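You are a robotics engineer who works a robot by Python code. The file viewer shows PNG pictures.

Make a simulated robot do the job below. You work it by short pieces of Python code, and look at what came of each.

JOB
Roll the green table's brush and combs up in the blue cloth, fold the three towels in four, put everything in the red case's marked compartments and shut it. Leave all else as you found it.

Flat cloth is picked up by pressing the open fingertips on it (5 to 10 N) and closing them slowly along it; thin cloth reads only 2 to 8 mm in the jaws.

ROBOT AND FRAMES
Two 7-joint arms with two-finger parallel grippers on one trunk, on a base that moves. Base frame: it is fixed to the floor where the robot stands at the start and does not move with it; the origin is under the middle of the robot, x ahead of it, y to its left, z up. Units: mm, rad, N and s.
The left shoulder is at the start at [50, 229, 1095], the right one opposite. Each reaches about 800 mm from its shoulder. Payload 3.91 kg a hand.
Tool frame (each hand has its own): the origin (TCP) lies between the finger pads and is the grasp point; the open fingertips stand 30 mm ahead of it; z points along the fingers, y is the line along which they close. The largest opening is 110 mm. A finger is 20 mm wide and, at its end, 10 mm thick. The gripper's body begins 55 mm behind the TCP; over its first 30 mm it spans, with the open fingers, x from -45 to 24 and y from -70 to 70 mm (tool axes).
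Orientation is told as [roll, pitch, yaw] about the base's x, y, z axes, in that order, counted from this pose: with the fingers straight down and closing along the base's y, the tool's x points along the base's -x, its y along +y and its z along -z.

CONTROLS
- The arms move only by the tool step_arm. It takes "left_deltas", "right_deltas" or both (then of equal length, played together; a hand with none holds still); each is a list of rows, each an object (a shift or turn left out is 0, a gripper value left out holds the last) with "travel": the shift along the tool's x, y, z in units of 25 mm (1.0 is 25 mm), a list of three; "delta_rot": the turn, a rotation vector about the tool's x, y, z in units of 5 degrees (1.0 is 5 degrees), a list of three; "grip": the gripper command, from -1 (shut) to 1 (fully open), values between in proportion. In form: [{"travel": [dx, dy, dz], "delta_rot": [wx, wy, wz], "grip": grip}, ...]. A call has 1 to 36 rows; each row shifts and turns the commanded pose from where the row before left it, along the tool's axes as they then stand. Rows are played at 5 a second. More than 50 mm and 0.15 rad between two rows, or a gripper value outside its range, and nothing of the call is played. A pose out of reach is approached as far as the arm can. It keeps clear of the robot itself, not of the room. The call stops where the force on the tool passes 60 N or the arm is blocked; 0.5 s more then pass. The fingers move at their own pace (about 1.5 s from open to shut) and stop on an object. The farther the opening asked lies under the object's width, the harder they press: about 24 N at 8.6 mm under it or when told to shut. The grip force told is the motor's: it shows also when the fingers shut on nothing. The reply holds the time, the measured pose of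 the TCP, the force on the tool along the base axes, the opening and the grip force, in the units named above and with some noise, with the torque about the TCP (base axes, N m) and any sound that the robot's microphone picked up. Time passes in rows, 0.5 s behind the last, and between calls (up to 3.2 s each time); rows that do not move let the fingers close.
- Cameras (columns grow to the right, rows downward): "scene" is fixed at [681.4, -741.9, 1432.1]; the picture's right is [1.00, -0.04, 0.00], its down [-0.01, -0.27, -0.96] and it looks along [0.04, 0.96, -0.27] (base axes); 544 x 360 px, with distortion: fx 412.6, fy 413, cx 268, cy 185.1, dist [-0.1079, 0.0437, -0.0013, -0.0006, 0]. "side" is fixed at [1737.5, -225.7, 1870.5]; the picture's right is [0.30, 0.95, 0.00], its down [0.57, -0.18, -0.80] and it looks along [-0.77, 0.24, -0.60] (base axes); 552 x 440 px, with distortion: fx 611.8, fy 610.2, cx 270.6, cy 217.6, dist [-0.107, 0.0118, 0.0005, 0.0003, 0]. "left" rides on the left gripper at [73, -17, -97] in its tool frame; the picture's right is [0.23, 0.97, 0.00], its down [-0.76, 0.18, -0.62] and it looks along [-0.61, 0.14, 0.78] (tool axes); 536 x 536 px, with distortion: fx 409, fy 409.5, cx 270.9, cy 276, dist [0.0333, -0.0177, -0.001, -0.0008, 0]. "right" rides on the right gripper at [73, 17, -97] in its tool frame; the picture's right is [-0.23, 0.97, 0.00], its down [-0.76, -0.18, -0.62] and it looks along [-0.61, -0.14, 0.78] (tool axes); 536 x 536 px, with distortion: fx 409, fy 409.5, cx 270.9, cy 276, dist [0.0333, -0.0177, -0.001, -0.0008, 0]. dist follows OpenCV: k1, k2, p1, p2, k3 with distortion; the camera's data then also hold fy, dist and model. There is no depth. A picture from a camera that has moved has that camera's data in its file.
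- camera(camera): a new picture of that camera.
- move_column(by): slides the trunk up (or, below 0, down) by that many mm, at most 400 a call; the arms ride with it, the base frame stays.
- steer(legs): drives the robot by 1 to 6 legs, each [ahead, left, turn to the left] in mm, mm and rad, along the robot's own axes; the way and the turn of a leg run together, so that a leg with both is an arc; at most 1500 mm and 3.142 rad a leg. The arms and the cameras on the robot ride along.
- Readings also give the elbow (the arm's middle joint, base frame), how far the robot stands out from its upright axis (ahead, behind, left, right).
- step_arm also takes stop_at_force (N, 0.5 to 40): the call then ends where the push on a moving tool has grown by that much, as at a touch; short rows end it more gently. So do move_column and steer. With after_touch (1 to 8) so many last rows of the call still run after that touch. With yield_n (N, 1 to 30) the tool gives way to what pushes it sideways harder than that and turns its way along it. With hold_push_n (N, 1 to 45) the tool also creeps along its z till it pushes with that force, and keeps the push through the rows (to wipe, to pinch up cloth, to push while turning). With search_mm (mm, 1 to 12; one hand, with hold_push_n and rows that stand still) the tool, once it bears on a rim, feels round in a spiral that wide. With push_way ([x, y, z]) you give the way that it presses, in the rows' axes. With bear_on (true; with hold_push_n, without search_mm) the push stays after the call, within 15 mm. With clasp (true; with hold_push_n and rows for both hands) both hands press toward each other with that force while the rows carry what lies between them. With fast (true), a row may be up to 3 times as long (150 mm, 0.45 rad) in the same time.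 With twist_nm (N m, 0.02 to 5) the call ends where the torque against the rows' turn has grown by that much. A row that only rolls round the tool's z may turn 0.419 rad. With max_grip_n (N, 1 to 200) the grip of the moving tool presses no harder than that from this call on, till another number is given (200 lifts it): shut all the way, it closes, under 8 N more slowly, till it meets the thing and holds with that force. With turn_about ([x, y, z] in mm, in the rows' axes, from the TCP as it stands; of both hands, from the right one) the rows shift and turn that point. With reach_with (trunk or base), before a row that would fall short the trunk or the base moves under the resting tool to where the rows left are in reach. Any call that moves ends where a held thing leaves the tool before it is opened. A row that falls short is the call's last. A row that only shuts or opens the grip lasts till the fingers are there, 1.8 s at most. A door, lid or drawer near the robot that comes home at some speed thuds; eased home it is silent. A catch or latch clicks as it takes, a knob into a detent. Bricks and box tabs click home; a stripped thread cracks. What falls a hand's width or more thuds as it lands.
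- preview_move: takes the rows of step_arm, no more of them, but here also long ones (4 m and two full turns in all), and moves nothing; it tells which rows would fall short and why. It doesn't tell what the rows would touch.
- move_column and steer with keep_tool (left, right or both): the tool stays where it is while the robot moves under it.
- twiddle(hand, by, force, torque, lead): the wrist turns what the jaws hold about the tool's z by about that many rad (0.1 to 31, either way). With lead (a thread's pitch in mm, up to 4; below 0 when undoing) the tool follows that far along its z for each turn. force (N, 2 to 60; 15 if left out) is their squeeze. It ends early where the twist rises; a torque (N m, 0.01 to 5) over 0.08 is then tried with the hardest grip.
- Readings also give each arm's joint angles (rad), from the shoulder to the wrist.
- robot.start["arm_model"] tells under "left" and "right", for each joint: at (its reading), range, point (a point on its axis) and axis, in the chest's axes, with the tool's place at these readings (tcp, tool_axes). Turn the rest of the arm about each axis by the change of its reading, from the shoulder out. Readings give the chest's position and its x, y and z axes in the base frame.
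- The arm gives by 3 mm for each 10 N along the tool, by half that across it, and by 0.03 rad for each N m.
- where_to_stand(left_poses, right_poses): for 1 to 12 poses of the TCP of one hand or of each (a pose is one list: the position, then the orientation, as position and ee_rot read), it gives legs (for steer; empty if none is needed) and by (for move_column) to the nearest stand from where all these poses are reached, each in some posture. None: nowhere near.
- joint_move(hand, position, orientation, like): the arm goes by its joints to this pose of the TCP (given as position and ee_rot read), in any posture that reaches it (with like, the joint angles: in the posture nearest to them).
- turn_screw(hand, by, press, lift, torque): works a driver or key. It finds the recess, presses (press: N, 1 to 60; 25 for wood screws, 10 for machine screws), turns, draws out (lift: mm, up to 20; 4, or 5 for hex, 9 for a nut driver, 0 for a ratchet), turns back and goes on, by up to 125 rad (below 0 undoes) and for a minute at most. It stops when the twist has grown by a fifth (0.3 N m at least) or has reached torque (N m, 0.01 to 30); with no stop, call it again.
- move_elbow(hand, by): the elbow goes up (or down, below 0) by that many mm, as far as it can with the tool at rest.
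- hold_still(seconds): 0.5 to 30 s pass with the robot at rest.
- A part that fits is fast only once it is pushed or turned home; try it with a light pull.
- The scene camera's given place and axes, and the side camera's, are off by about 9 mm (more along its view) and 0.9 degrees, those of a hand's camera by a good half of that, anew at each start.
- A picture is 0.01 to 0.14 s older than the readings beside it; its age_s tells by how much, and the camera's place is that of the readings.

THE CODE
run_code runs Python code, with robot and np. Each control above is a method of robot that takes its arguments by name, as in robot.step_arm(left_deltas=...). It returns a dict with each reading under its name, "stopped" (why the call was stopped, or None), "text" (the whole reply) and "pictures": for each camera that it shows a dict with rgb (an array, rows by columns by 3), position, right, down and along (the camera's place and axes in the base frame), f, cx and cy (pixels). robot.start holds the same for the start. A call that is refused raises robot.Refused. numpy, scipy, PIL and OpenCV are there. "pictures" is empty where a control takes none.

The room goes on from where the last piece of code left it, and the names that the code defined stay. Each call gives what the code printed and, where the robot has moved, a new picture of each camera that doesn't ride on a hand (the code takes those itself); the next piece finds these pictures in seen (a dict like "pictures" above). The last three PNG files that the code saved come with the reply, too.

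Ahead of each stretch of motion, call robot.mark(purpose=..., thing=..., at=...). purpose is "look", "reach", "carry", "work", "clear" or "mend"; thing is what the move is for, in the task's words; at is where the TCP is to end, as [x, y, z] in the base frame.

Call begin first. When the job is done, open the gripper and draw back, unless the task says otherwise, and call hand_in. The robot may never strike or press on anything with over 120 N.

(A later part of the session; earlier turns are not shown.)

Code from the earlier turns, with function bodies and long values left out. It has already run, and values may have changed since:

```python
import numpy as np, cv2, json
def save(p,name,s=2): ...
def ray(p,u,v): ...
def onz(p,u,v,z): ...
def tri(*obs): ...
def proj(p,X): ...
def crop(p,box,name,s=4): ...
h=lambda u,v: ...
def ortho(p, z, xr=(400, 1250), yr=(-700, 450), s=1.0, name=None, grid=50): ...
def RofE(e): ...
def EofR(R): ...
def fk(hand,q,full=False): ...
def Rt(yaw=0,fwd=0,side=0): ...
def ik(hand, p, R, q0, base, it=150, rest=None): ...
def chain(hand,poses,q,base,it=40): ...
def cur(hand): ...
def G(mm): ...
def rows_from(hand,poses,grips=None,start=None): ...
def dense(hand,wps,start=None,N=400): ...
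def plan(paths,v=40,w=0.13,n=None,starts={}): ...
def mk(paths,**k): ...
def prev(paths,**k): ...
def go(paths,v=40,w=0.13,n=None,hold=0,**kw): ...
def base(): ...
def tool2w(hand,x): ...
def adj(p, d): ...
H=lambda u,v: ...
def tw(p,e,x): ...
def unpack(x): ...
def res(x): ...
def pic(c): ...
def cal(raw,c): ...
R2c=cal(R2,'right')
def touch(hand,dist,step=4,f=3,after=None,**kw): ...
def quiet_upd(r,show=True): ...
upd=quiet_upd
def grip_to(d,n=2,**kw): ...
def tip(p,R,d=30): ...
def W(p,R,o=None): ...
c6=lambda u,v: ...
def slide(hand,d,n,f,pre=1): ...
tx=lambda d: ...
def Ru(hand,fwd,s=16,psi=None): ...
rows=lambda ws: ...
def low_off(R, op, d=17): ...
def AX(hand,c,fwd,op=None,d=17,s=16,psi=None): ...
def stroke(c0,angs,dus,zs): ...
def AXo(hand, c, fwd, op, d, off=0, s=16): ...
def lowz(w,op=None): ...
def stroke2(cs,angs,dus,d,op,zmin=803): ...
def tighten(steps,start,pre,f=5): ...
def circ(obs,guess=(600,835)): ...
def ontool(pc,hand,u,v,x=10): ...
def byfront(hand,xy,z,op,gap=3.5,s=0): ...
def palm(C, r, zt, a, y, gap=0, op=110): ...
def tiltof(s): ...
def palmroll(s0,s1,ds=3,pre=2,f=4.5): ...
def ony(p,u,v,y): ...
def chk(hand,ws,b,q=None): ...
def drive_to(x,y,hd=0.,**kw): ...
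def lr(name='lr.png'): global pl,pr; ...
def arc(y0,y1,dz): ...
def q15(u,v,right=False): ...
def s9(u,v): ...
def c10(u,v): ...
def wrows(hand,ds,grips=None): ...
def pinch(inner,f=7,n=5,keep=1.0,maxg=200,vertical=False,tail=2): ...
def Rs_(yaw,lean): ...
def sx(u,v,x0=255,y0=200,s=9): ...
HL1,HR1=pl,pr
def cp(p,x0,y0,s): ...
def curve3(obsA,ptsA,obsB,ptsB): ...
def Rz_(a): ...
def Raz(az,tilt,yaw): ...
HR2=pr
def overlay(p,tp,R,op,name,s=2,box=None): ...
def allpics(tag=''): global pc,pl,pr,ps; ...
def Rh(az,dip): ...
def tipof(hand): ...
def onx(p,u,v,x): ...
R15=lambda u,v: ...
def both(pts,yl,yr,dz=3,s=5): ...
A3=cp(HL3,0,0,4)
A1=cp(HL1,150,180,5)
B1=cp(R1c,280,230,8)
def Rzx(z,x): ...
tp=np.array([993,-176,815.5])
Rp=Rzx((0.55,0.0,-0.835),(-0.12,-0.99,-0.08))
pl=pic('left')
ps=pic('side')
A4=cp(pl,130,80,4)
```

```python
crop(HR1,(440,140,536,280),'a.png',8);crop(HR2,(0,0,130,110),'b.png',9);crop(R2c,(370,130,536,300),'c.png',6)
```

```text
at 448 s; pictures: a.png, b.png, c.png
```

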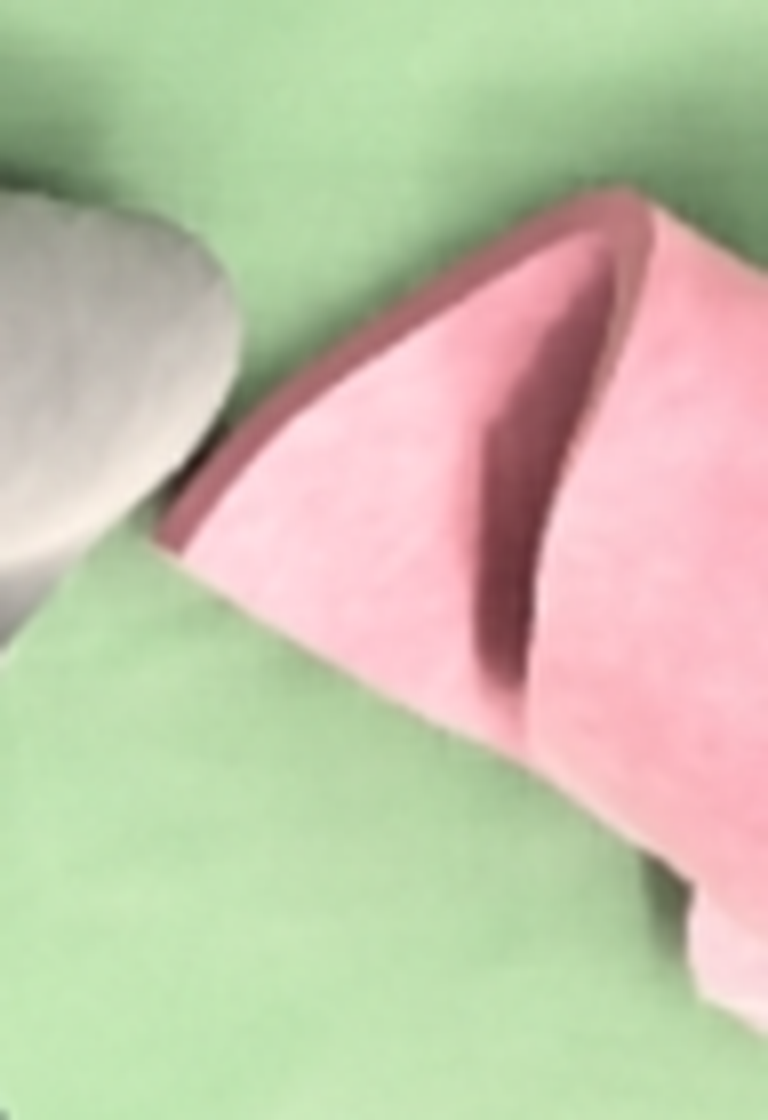

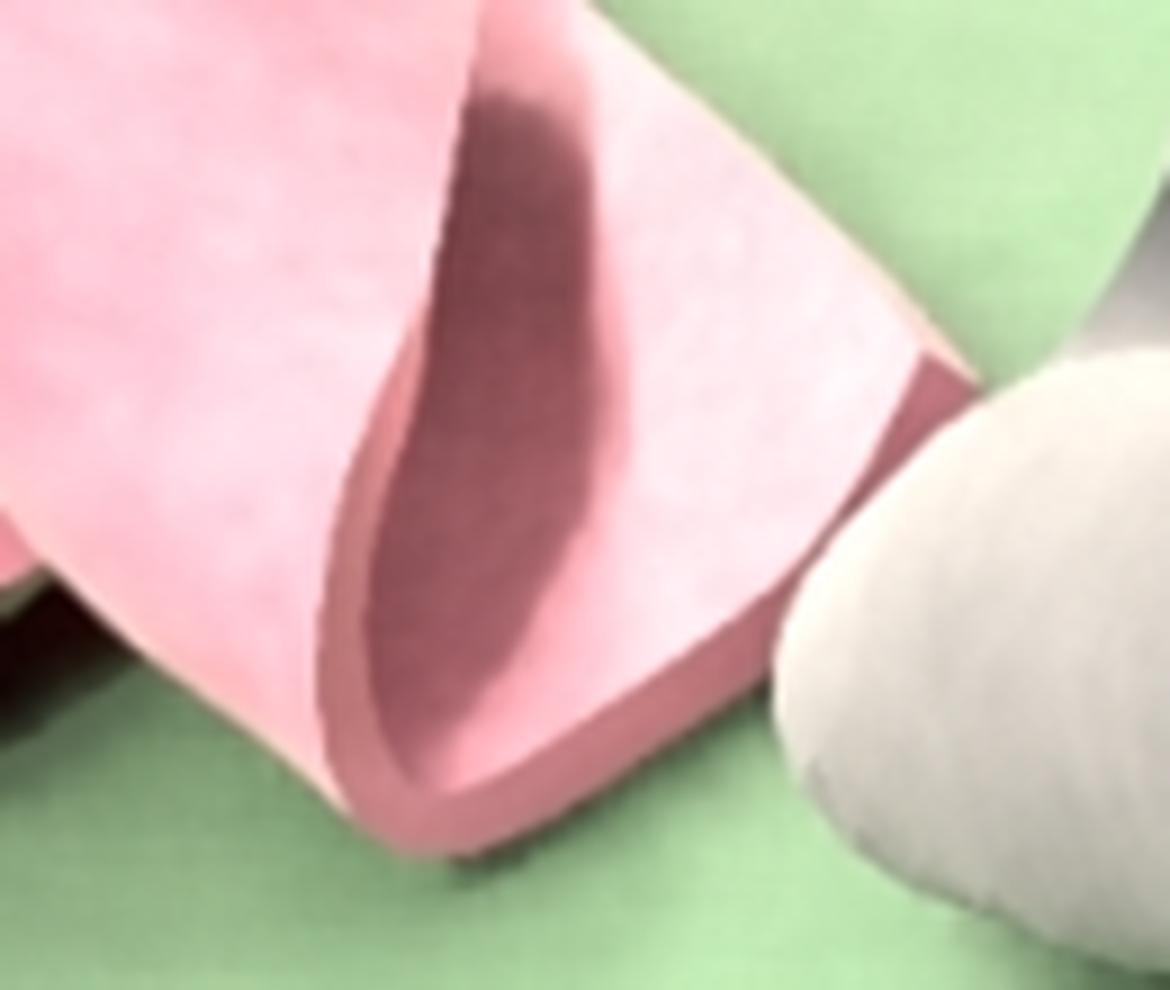

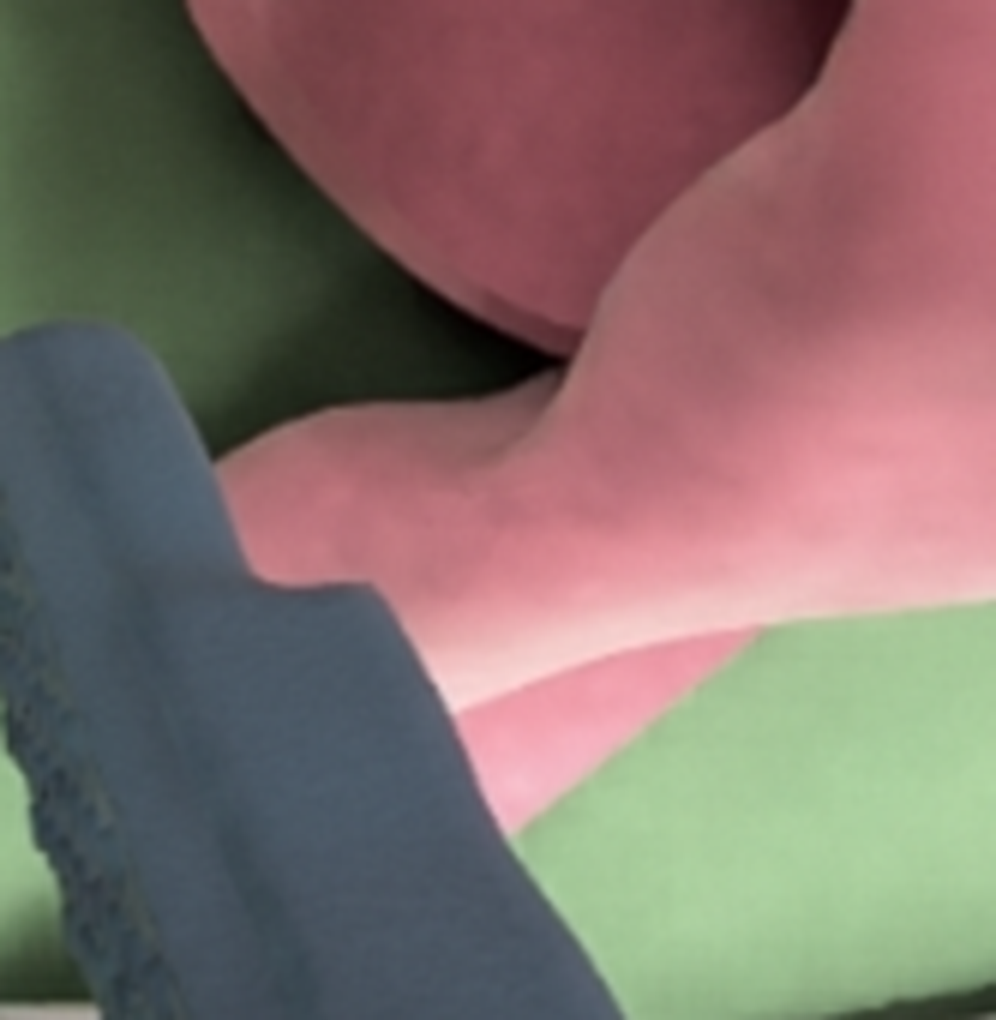

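```python
a_=cp(HR1,440,140,8);b_=cp(HR2,0,0,9)
print('V tip',tri(a_(630,205),b_(410,825),B1(225,228)))
curve3(a_,[(625,310),(570,450),(535,600),(525,740)],b_,[(410,825),(345,720),(345,550),(400,370),(450,180),(480,0)])
print('outer wall',[onz(*B1(u,v),815).round()[:2] for u,v in [(290,265),(350,330),(385,390)]],[onz(*A3(u,v),815).round()[:2] for u,v in [(545,80),(470,160),(390,212),(320,222)]])
print('low edge',onz(*a_(400,320),806).round(),onz(*a_(525,755),806).round())
```

```text
V tip (array([ 983. , -273.3,  803.3]), [1.5, 1.4, 0.6])
(625, 310) [345. 688.] (array([ 989.2, -273.4,  809.8]), [0.0, 0.0])
(570, 450) [368. 474.] (array([ 998. , -279.3,  817.5]), [0.0, 0.0])
(535, 600) [433. 244.] (array([1019.3, -277.6,  815.8]), [0.0, 0.0])
(525, 740) [476.  24.] (array([1043.6, -272.6,  812.6]), [0.0, 0.0])
outer wall [array([ 985., -263.]), array([1002., -255.]), array([1018., -250.])] [array([ 974., -266.]), array([ 984., -255.]), array([ 995., -246.]), array([1004., -242.])]
low edge [ 988. -292.  806.] [1054. -268.  806.]
at 448 s; pictures: none, as the robot has not moved
```

```python
Rq=Raz(-4,40,180);tq=np.array([1004,-268,812.])
robot.mark(purpose='reach',thing='pink towel, raised fold',at=(tq-Rq[:,2]*30).round().tolist())
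pth={'left':[W((972,-200,862),Raz(-2,36,115),38),W((970,-255,862),Raz(-4,39,160),38),W(tq-Rq[:,2]*32,Rq,38)]}
prev(pth)
go(pth,hold=1)
pl=pic('left');overlay(pl,tq,Rq,38,'a.png',3,(100,40,480,380))
```

```text
14 rows: every row is in reach
t 451.1 stopped: None base [295.2, -225.0, -0.005] chest z 1094.5
  left [964.4, -265.1, 858.6] [  0.   40.  175.8] F [0.4, 0.9, -1.2] open 38.1 grip 0.1 q [ 1.42 -0.03 -1.63  0.9  -2.27  1.03  1.08]
  right [789.1, -535.9, 959.8] [  0.4  59.8 -89.9] F [0.1, -0.5, -0.6] open 40.0 grip 0.2 q [ 1.33  1.14 -1.35  1.32 -0.62  1.41 -1.51]
  miss left [ 0.2  0.1 -0.9]
at 451 s; pictures: scene, side, a.png
```

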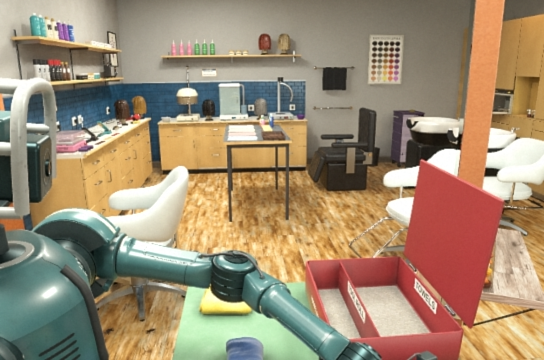

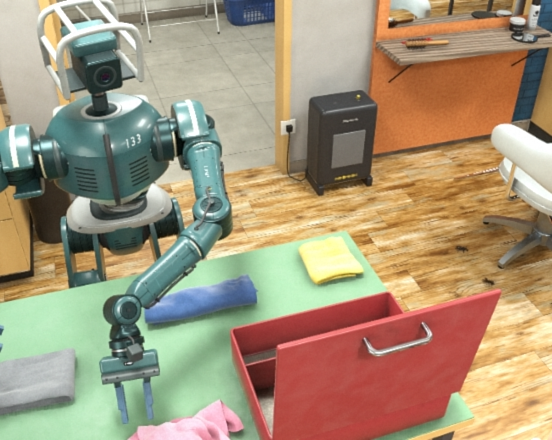

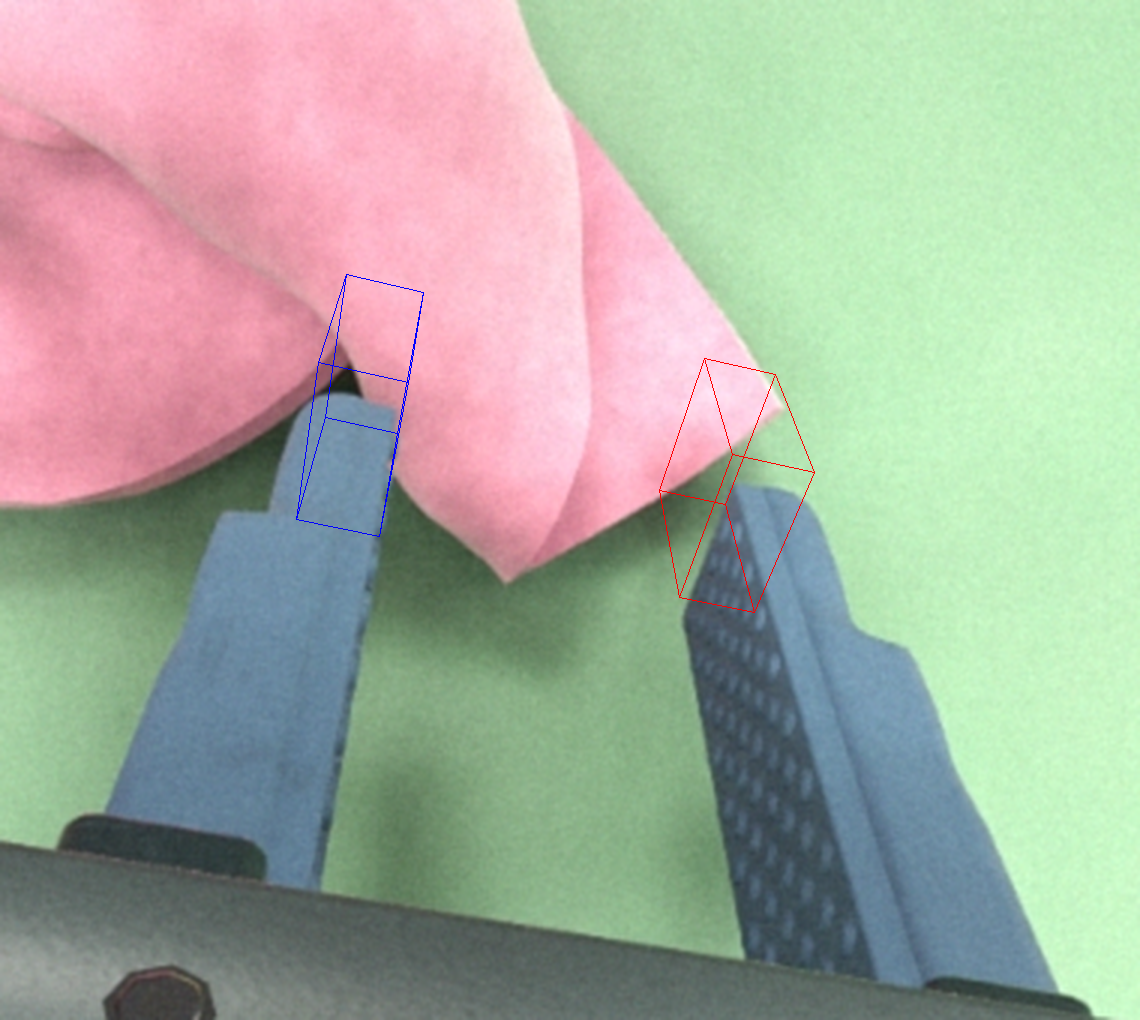

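```python
tq=np.array([999,-264,811.5])
go({'left':[W(tq-Rq[:,2]*12,Rq,38),W(tq,Rq,38)]},v=16)
upd(robot.step_arm(left_deltas=[{'grip':G(24)},{'grip':G(12)},{'grip':-1},{}]))
pl=pic('left');crop(pl,(100,40,480,380),'a.png',3)
```

```text
t 452.0 stopped: None base [295.2, -225.0, -0.005] chest z 1094.5
  left [979.1, -262.2, 834.5] [ -0.2  40.  175.7] F [0.4, 1.0, -0.9] open 38.1 grip 0.0 q [ 1.37 -0.09 -1.63  0.75 -2.26  0.95  1.01]
  right [789.1, -535.9, 959.8] [  0.4  59.8 -89.9] F [0.1, -0.3, -0.6] open 40.0 grip 0.1 q [ 1.33  1.14 -1.35  1.32 -0.62  1.41 -1.51]
  miss left [-0.7  0.5  0. ]
t 458.7 stopped: None base [295.2, -225.0, -0.005] chest z 1094.5
  left [979.7, -262.2, 835.1] [ -0.1  40.  175.7] F [0.4, 0.9, -0.4] open 3.9 grip 8.7 q [ 1.37 -0.09 -1.63  0.75 -2.26  0.95  1.01]
  right [789.0, -535.9, 959.8] [  0.4  59.8 -89.9] F [0.2, -0.4, -0.6] open 40.0 grip 0.0 q [ 1.33  1.14 -1.35  1.32 -0.62  1.41 -1.51]
  extra {'left_mean force': [0.46, 0.99, -0.49], 'right_mean force': [0.06, -0.45, -0.62]}
at 459 s; pictures: scene, side, a.png
```

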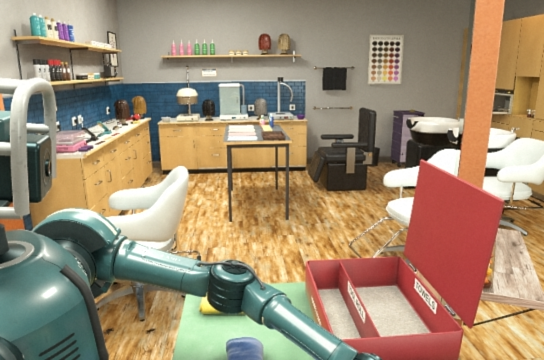

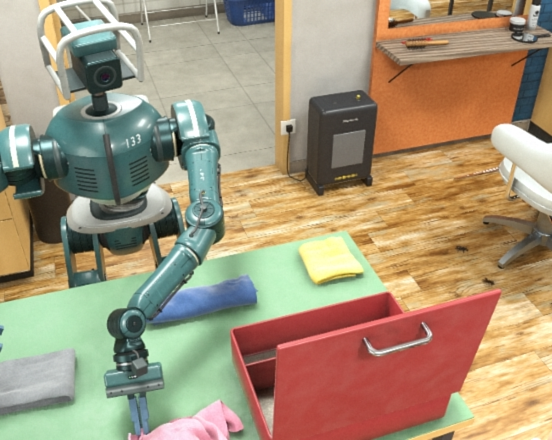

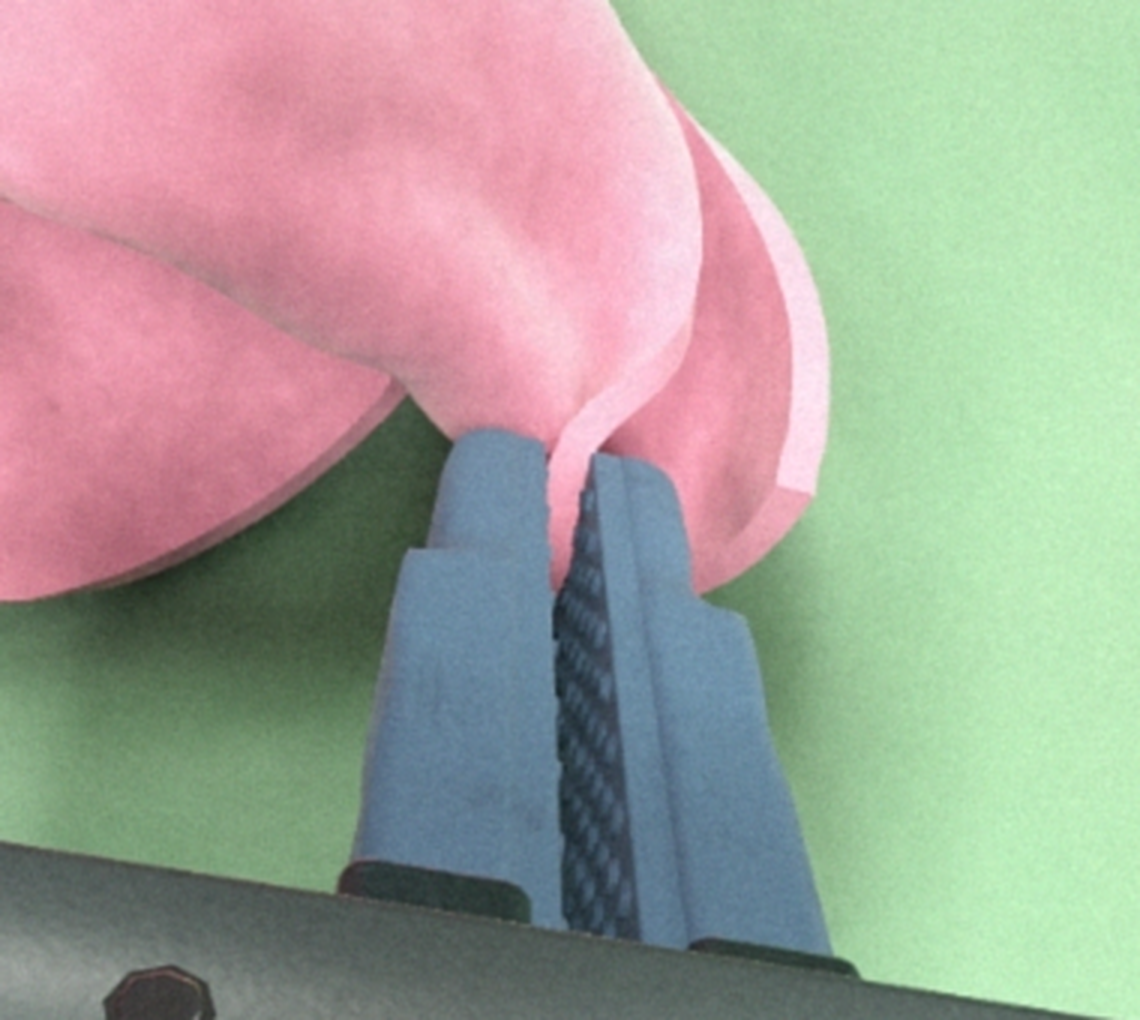

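```python
robot.mark(purpose='work',thing='pink towel, lift it to hang open',at=[742,-292,1218])
pth={'left':[W((985,-264,870),Raz(-4,34,175)),W((925,-270,990),Raz(-4,24,150)),W((820,-282,1110),Raz(0,16,112)),W((750,-292,1190),Ru('left',14,0))],
     'right':[W((790,-512,946),Ru('right',0,62),40),W((780,-520,950),Ru('right',0,68),40),W((765,-528,955),Ru('right',0,76),40),W((755,-530,958),Ru('right',0,80),40)]}
prev(pth,v=32)
```

```text
16 rows: every row is in reach
at 459 s; pictures: scene, side
```

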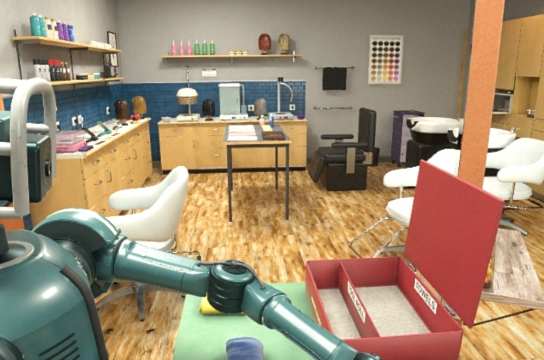

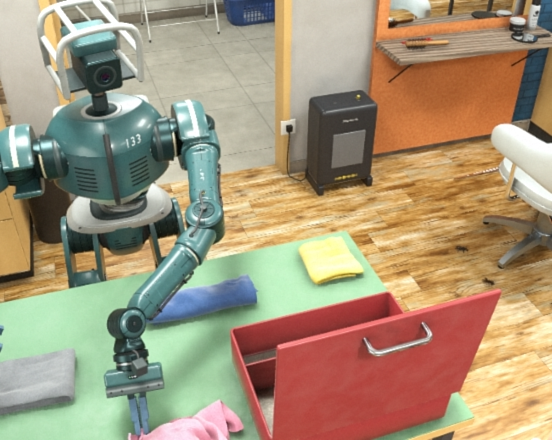

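```python
go(pth,v=30,hold=8)
allpics()
crop(ps,(0,170,230,400),'s.png',5)
```

```text
t 463.8 stopped: None base [295.2, -225.0, -0.005] chest z 1096.3
  left [742.8, -294.1, 1218.3] [-14.    0.1  90.3] F [-0.1, 0.2, -1.1] open 3.4 grip 7.5 q [ 2.24 -0.06 -1.48  1.02 -1.23  1.83 -0.41]
  right [755.7, -559.5, 962.8] [  0.6  80.  -89.2] F [0.1, -0.6, -0.8] open 40.0 grip 0.0 q [ 1.14  1.23 -1.31  1.29 -0.26  1.49 -1.74]
  extra {'left_mean force': [-0.04, 0.25, -1.05], 'right_mean force': [0.25, -0.54, -0.79]}
  miss left [ 0.1 -2.1 -0.8]
  miss right [ 0.7  0.  -0.4]
at 466 s; pictures: scene, side, lr.png, fx.png, s.png
```

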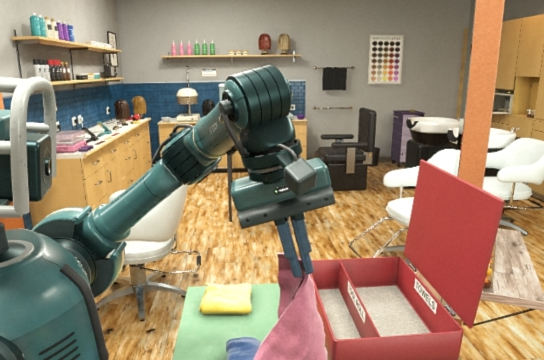

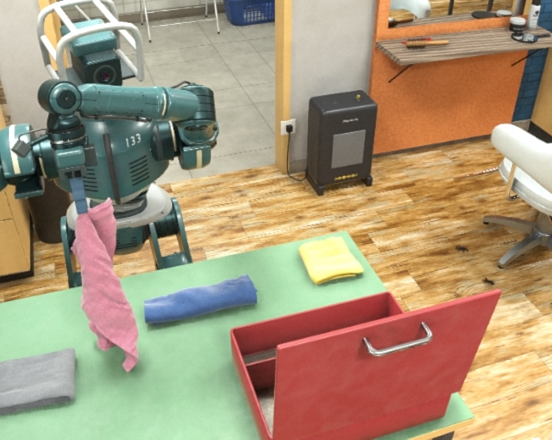

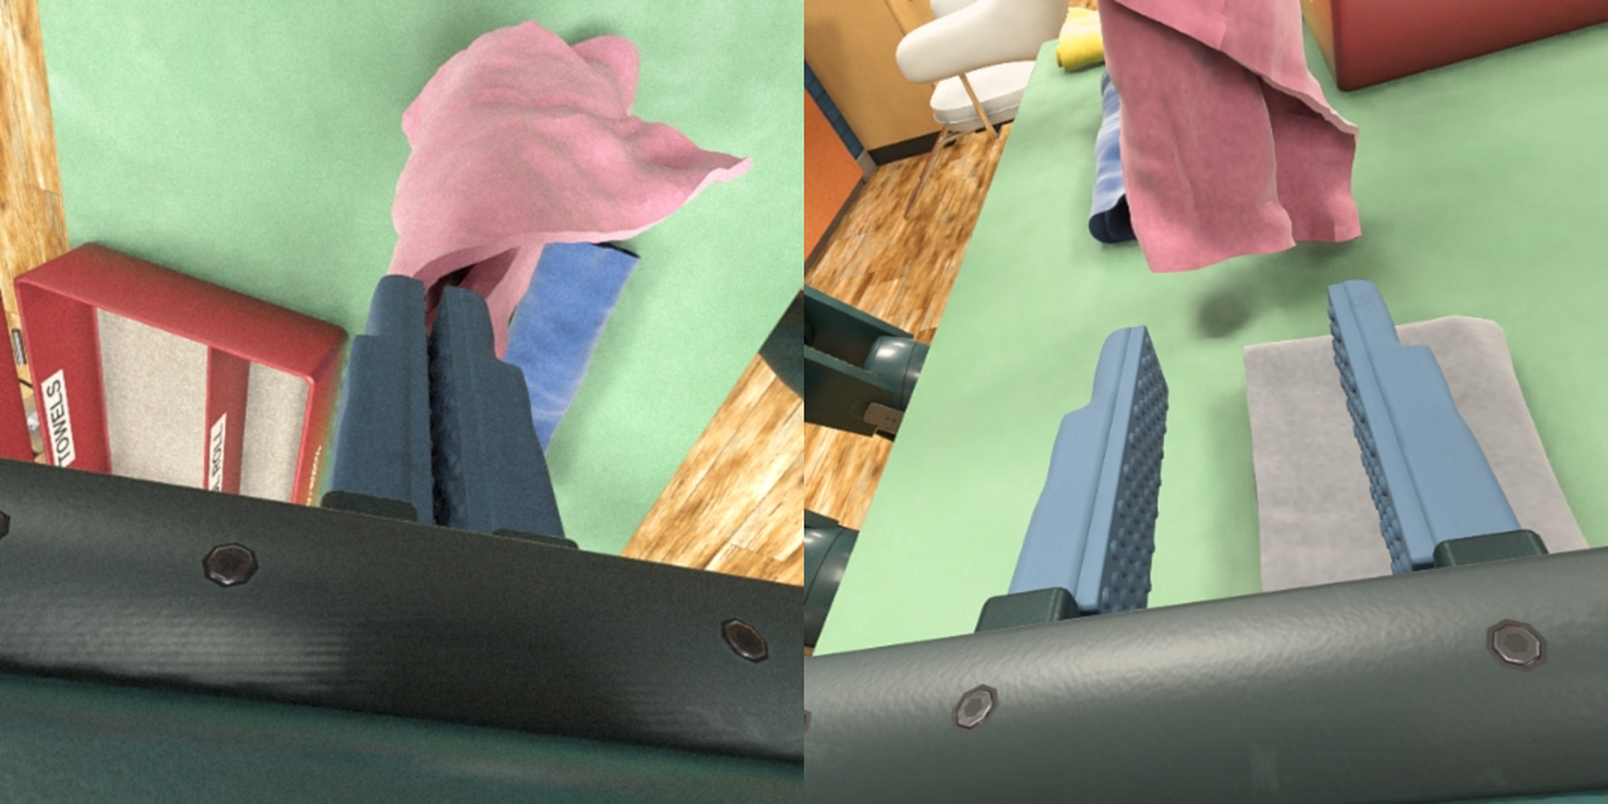

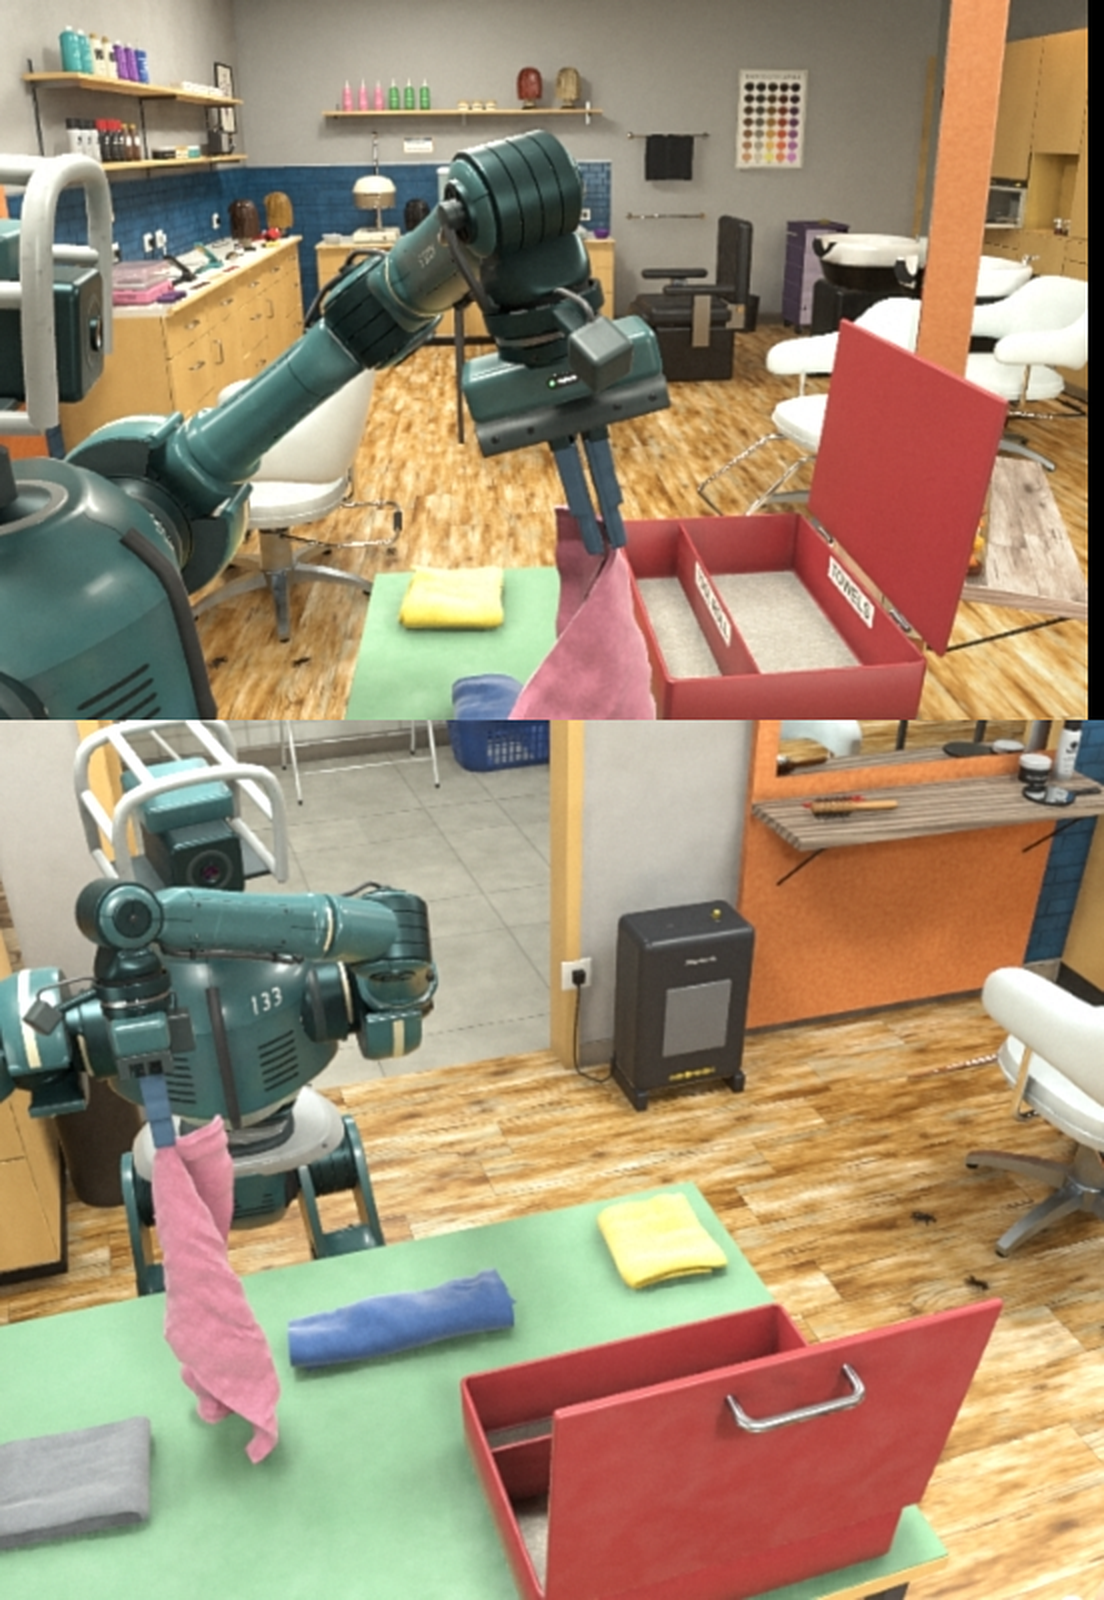

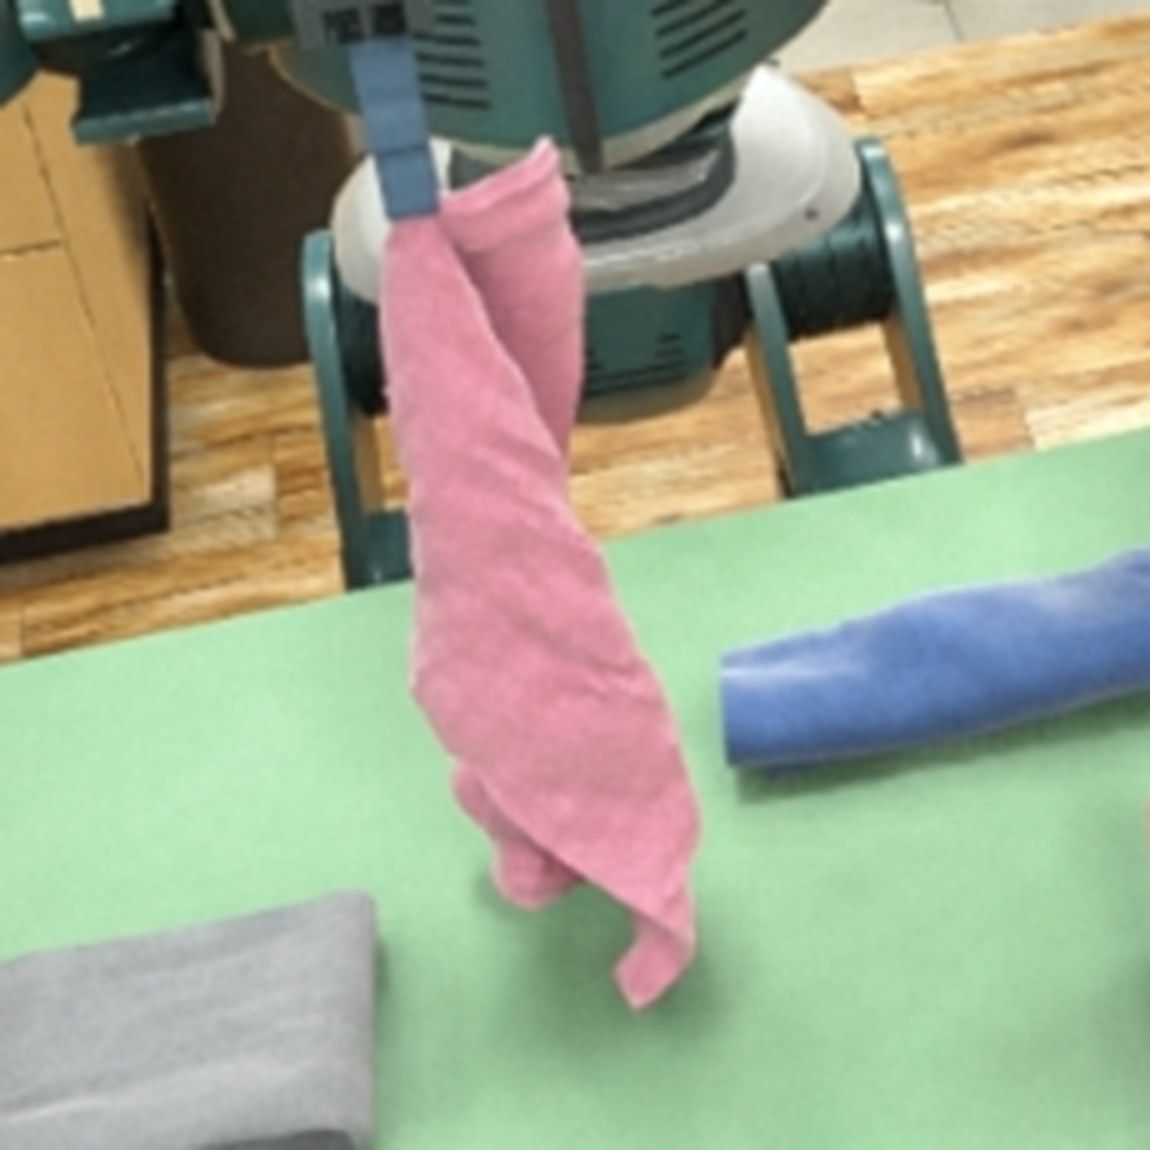

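```python
pl=pic('left');pc=pic('scene');pr=pic('right');ps=pic('side')
crop(pl,(230,0,536,260),'a.png',4);crop(pc,(230,230,350,360),'c.png',8);crop(pr,(170,0,400,200),'b.png',5)
```

```text
at 467 s; pictures: a.png, c.png, b.png
```

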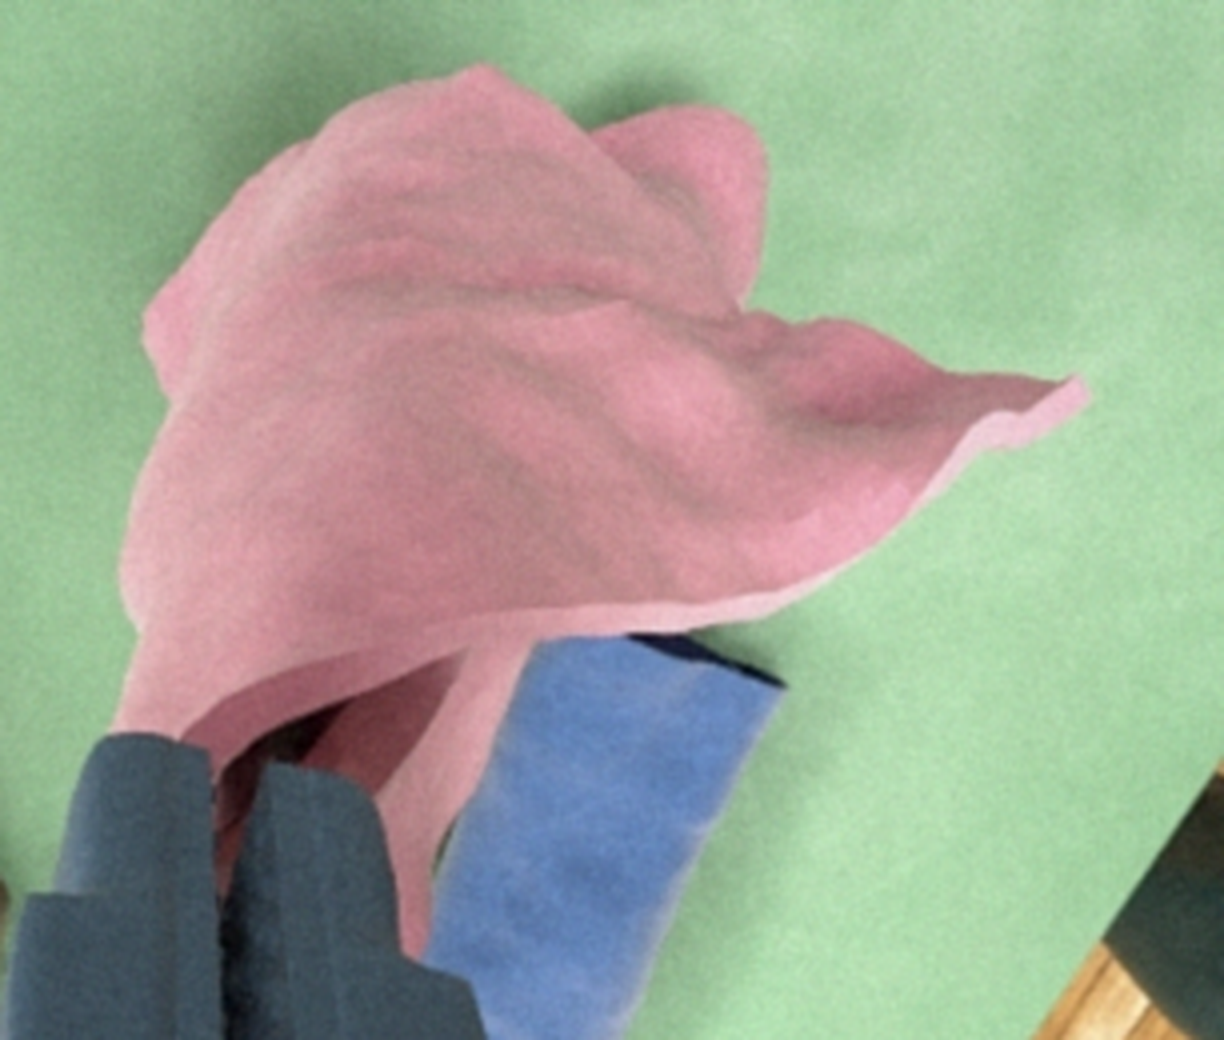

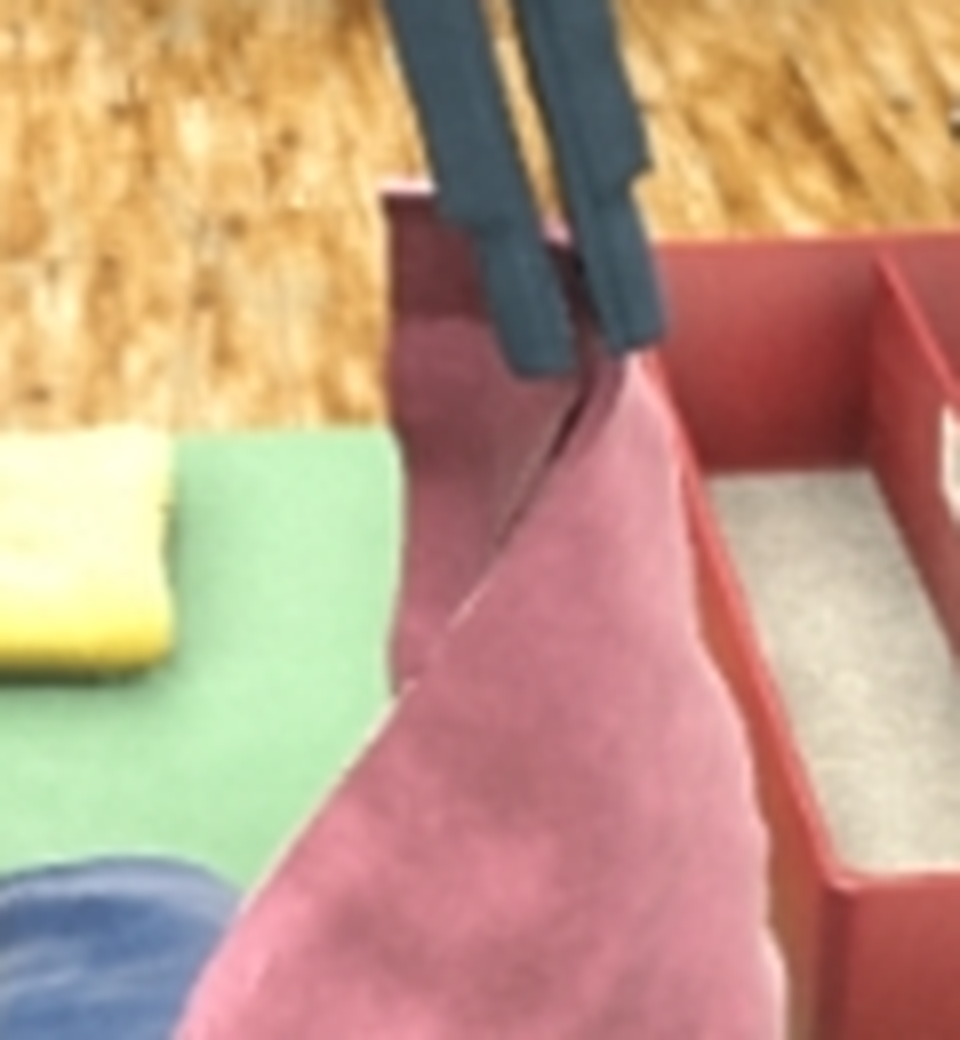

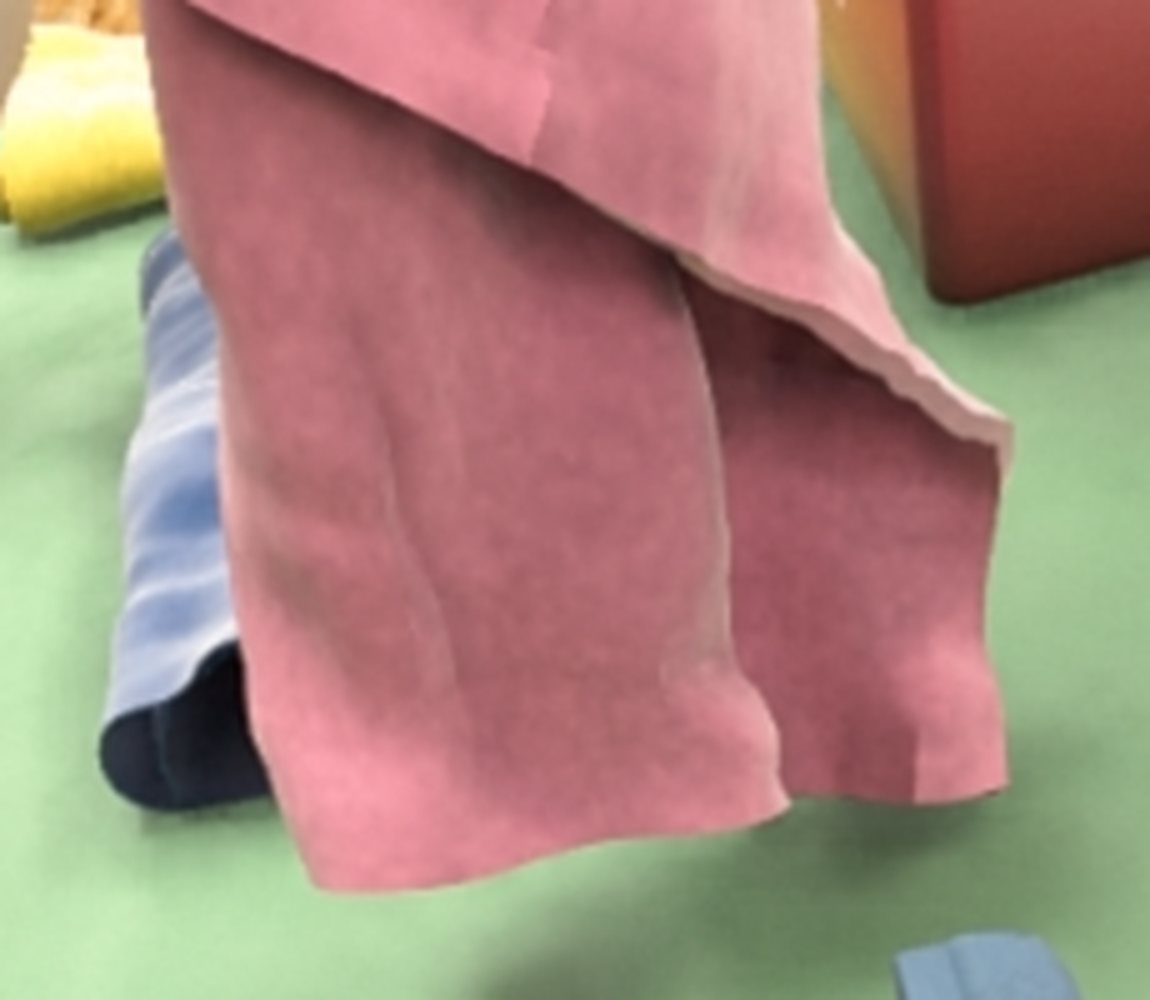

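```python
La=cp(pl,230,0,4);Cc=cp(pc,230,230,8);Rb=cp(pr,170,0,5);S5=cp(ps,0,170,5)
curve3(Cc,[(540,480),(450,625),(340,780),(240,910),(180,1030)],La,[(215,740),(300,685),(400,645),(550,615),(750,605),(850,560),(930,490),(985,425),(1080,385)])
print('A',tri(Cc(385,190),S5(547,142)))
print('D',tri(Rb(1005,788),S5(637,1005)),tri(Rb(1005,788),S5(615,975)))
print('C',tri(Rb(790,805),S5(530,908)))
print('bend',tri(Rb(530,162),S5(413,685),La(482,68)))
g=tipof('left');print(g)
for z in (1040,1020,1000,980,960):
    X=onz(*La(1080,385),z);print(z,X.round(),round(np.linalg.norm(X-g)),proj(pr,X).round(),proj(pc,X).round(),((proj(ps,X)[0]-[0,170])*5).round())
```

```text
(540, 480) [385. 651.] (array([ 741., -309., 1172.]), [0.0, 0.0])
(450, 625) [541. 617.] (array([ 727.5, -308.1, 1146.3]), [0.0, 0.0])
(340, 780) [683. 608.] (array([ 710.6, -304.5, 1116. ]), [0.0, 0.0])
(240, 910) [810. 578.] (array([ 694.3, -306.3, 1093. ]), [0.0, 0.0])
(180, 1030) [882. 532.] (array([ 684.3, -309.5, 1072.3]), [0.0, 0.0])
A (array([ 722. , -245.7, 1191.6]), [0.0, 0.0])
D (array([ 824. , -280.2,  805. ]), [1.2, 1.2]) (array([ 818.9, -289.2,  815.4]), [3.6, 3.6])
C (array([ 781.1, -317.4,  835.9]), [2.4, 2.4])
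bend (array([ 759.7, -341.1,  957.9]), [2.7, 2.8, 4.2])
[ 750.04778684 -294.12050806 1189.18867634]
1040 [ 662. -329. 1040.] 177 [[ 71. -96.]] [[235. 389.]] [396. 386.]
1020 [ 656. -326. 1020.] 196 [[ 84. -49.]] [[231. 400.]] [410. 412.]
1000 [ 651. -324. 1000.] 216 [[95. -9.]] [[228. 411.]] [424. 438.]
980 [ 645. -321.  980.] 236 [[104.  27.]] [[224. 421.]] [437. 463.]
960 [ 640. -319.  960.] 256 [[113.  59.]] [[221. 430.]] [450. 488.]
at 467 s; pictures: none, as the robot has not moved
```

```python
robot.mark(purpose='reach',thing='pink towel, second corner',at=[750,-385,1035])
pth={'left':[W((749,-288,1200),Rt(105,14)),W((746,-280,1203),Rt(140,14)),W((745,-275,1188),Rt(165,14))],
     'right':[W((745,-525,985),Rh(85,10),40),W((720,-510,1030),Rh(73,12),40),W((705,-495,1045),Rh(67,13),40)]}
prev(pth,v=20,w=0.085)
go(pth,v=20,w=0.085,hold=6)
allpics()
crop(ps,(0,170,230,400),'s.png',5)
```

```text
17 rows: every row is in reach
t 471.2 stopped: None base [295.2, -225.0, -0.005] chest z 1096.3
  left [737.9, -274.5, 1217.6] [ -4.1  13.3 164.3] F [0.1, 0.2, -0.8] open 3.1 grip 7.0 q [ 2.3   0.01 -1.59  1.12 -1.12  1.78  0.88]
  right [693.8, -521.7, 1052.3] [  -0.5   77.4 -113.4] F [0.3, -0.6, -0.9] open 40.0 grip 0.0 q [ 1.17  1.69 -1.22  2.   -0.22  0.86 -1.45]
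  extra {'left_mean force': [0.11, 0.31, -0.85], 'right_mean force': [0.33, -0.58, -0.91]}
  miss left [0.2 0.5 0.5]
  miss right [0.2 0.2 0.6]
at 474 s; pictures: scene, side, lr.png, fx.png, s.png
```

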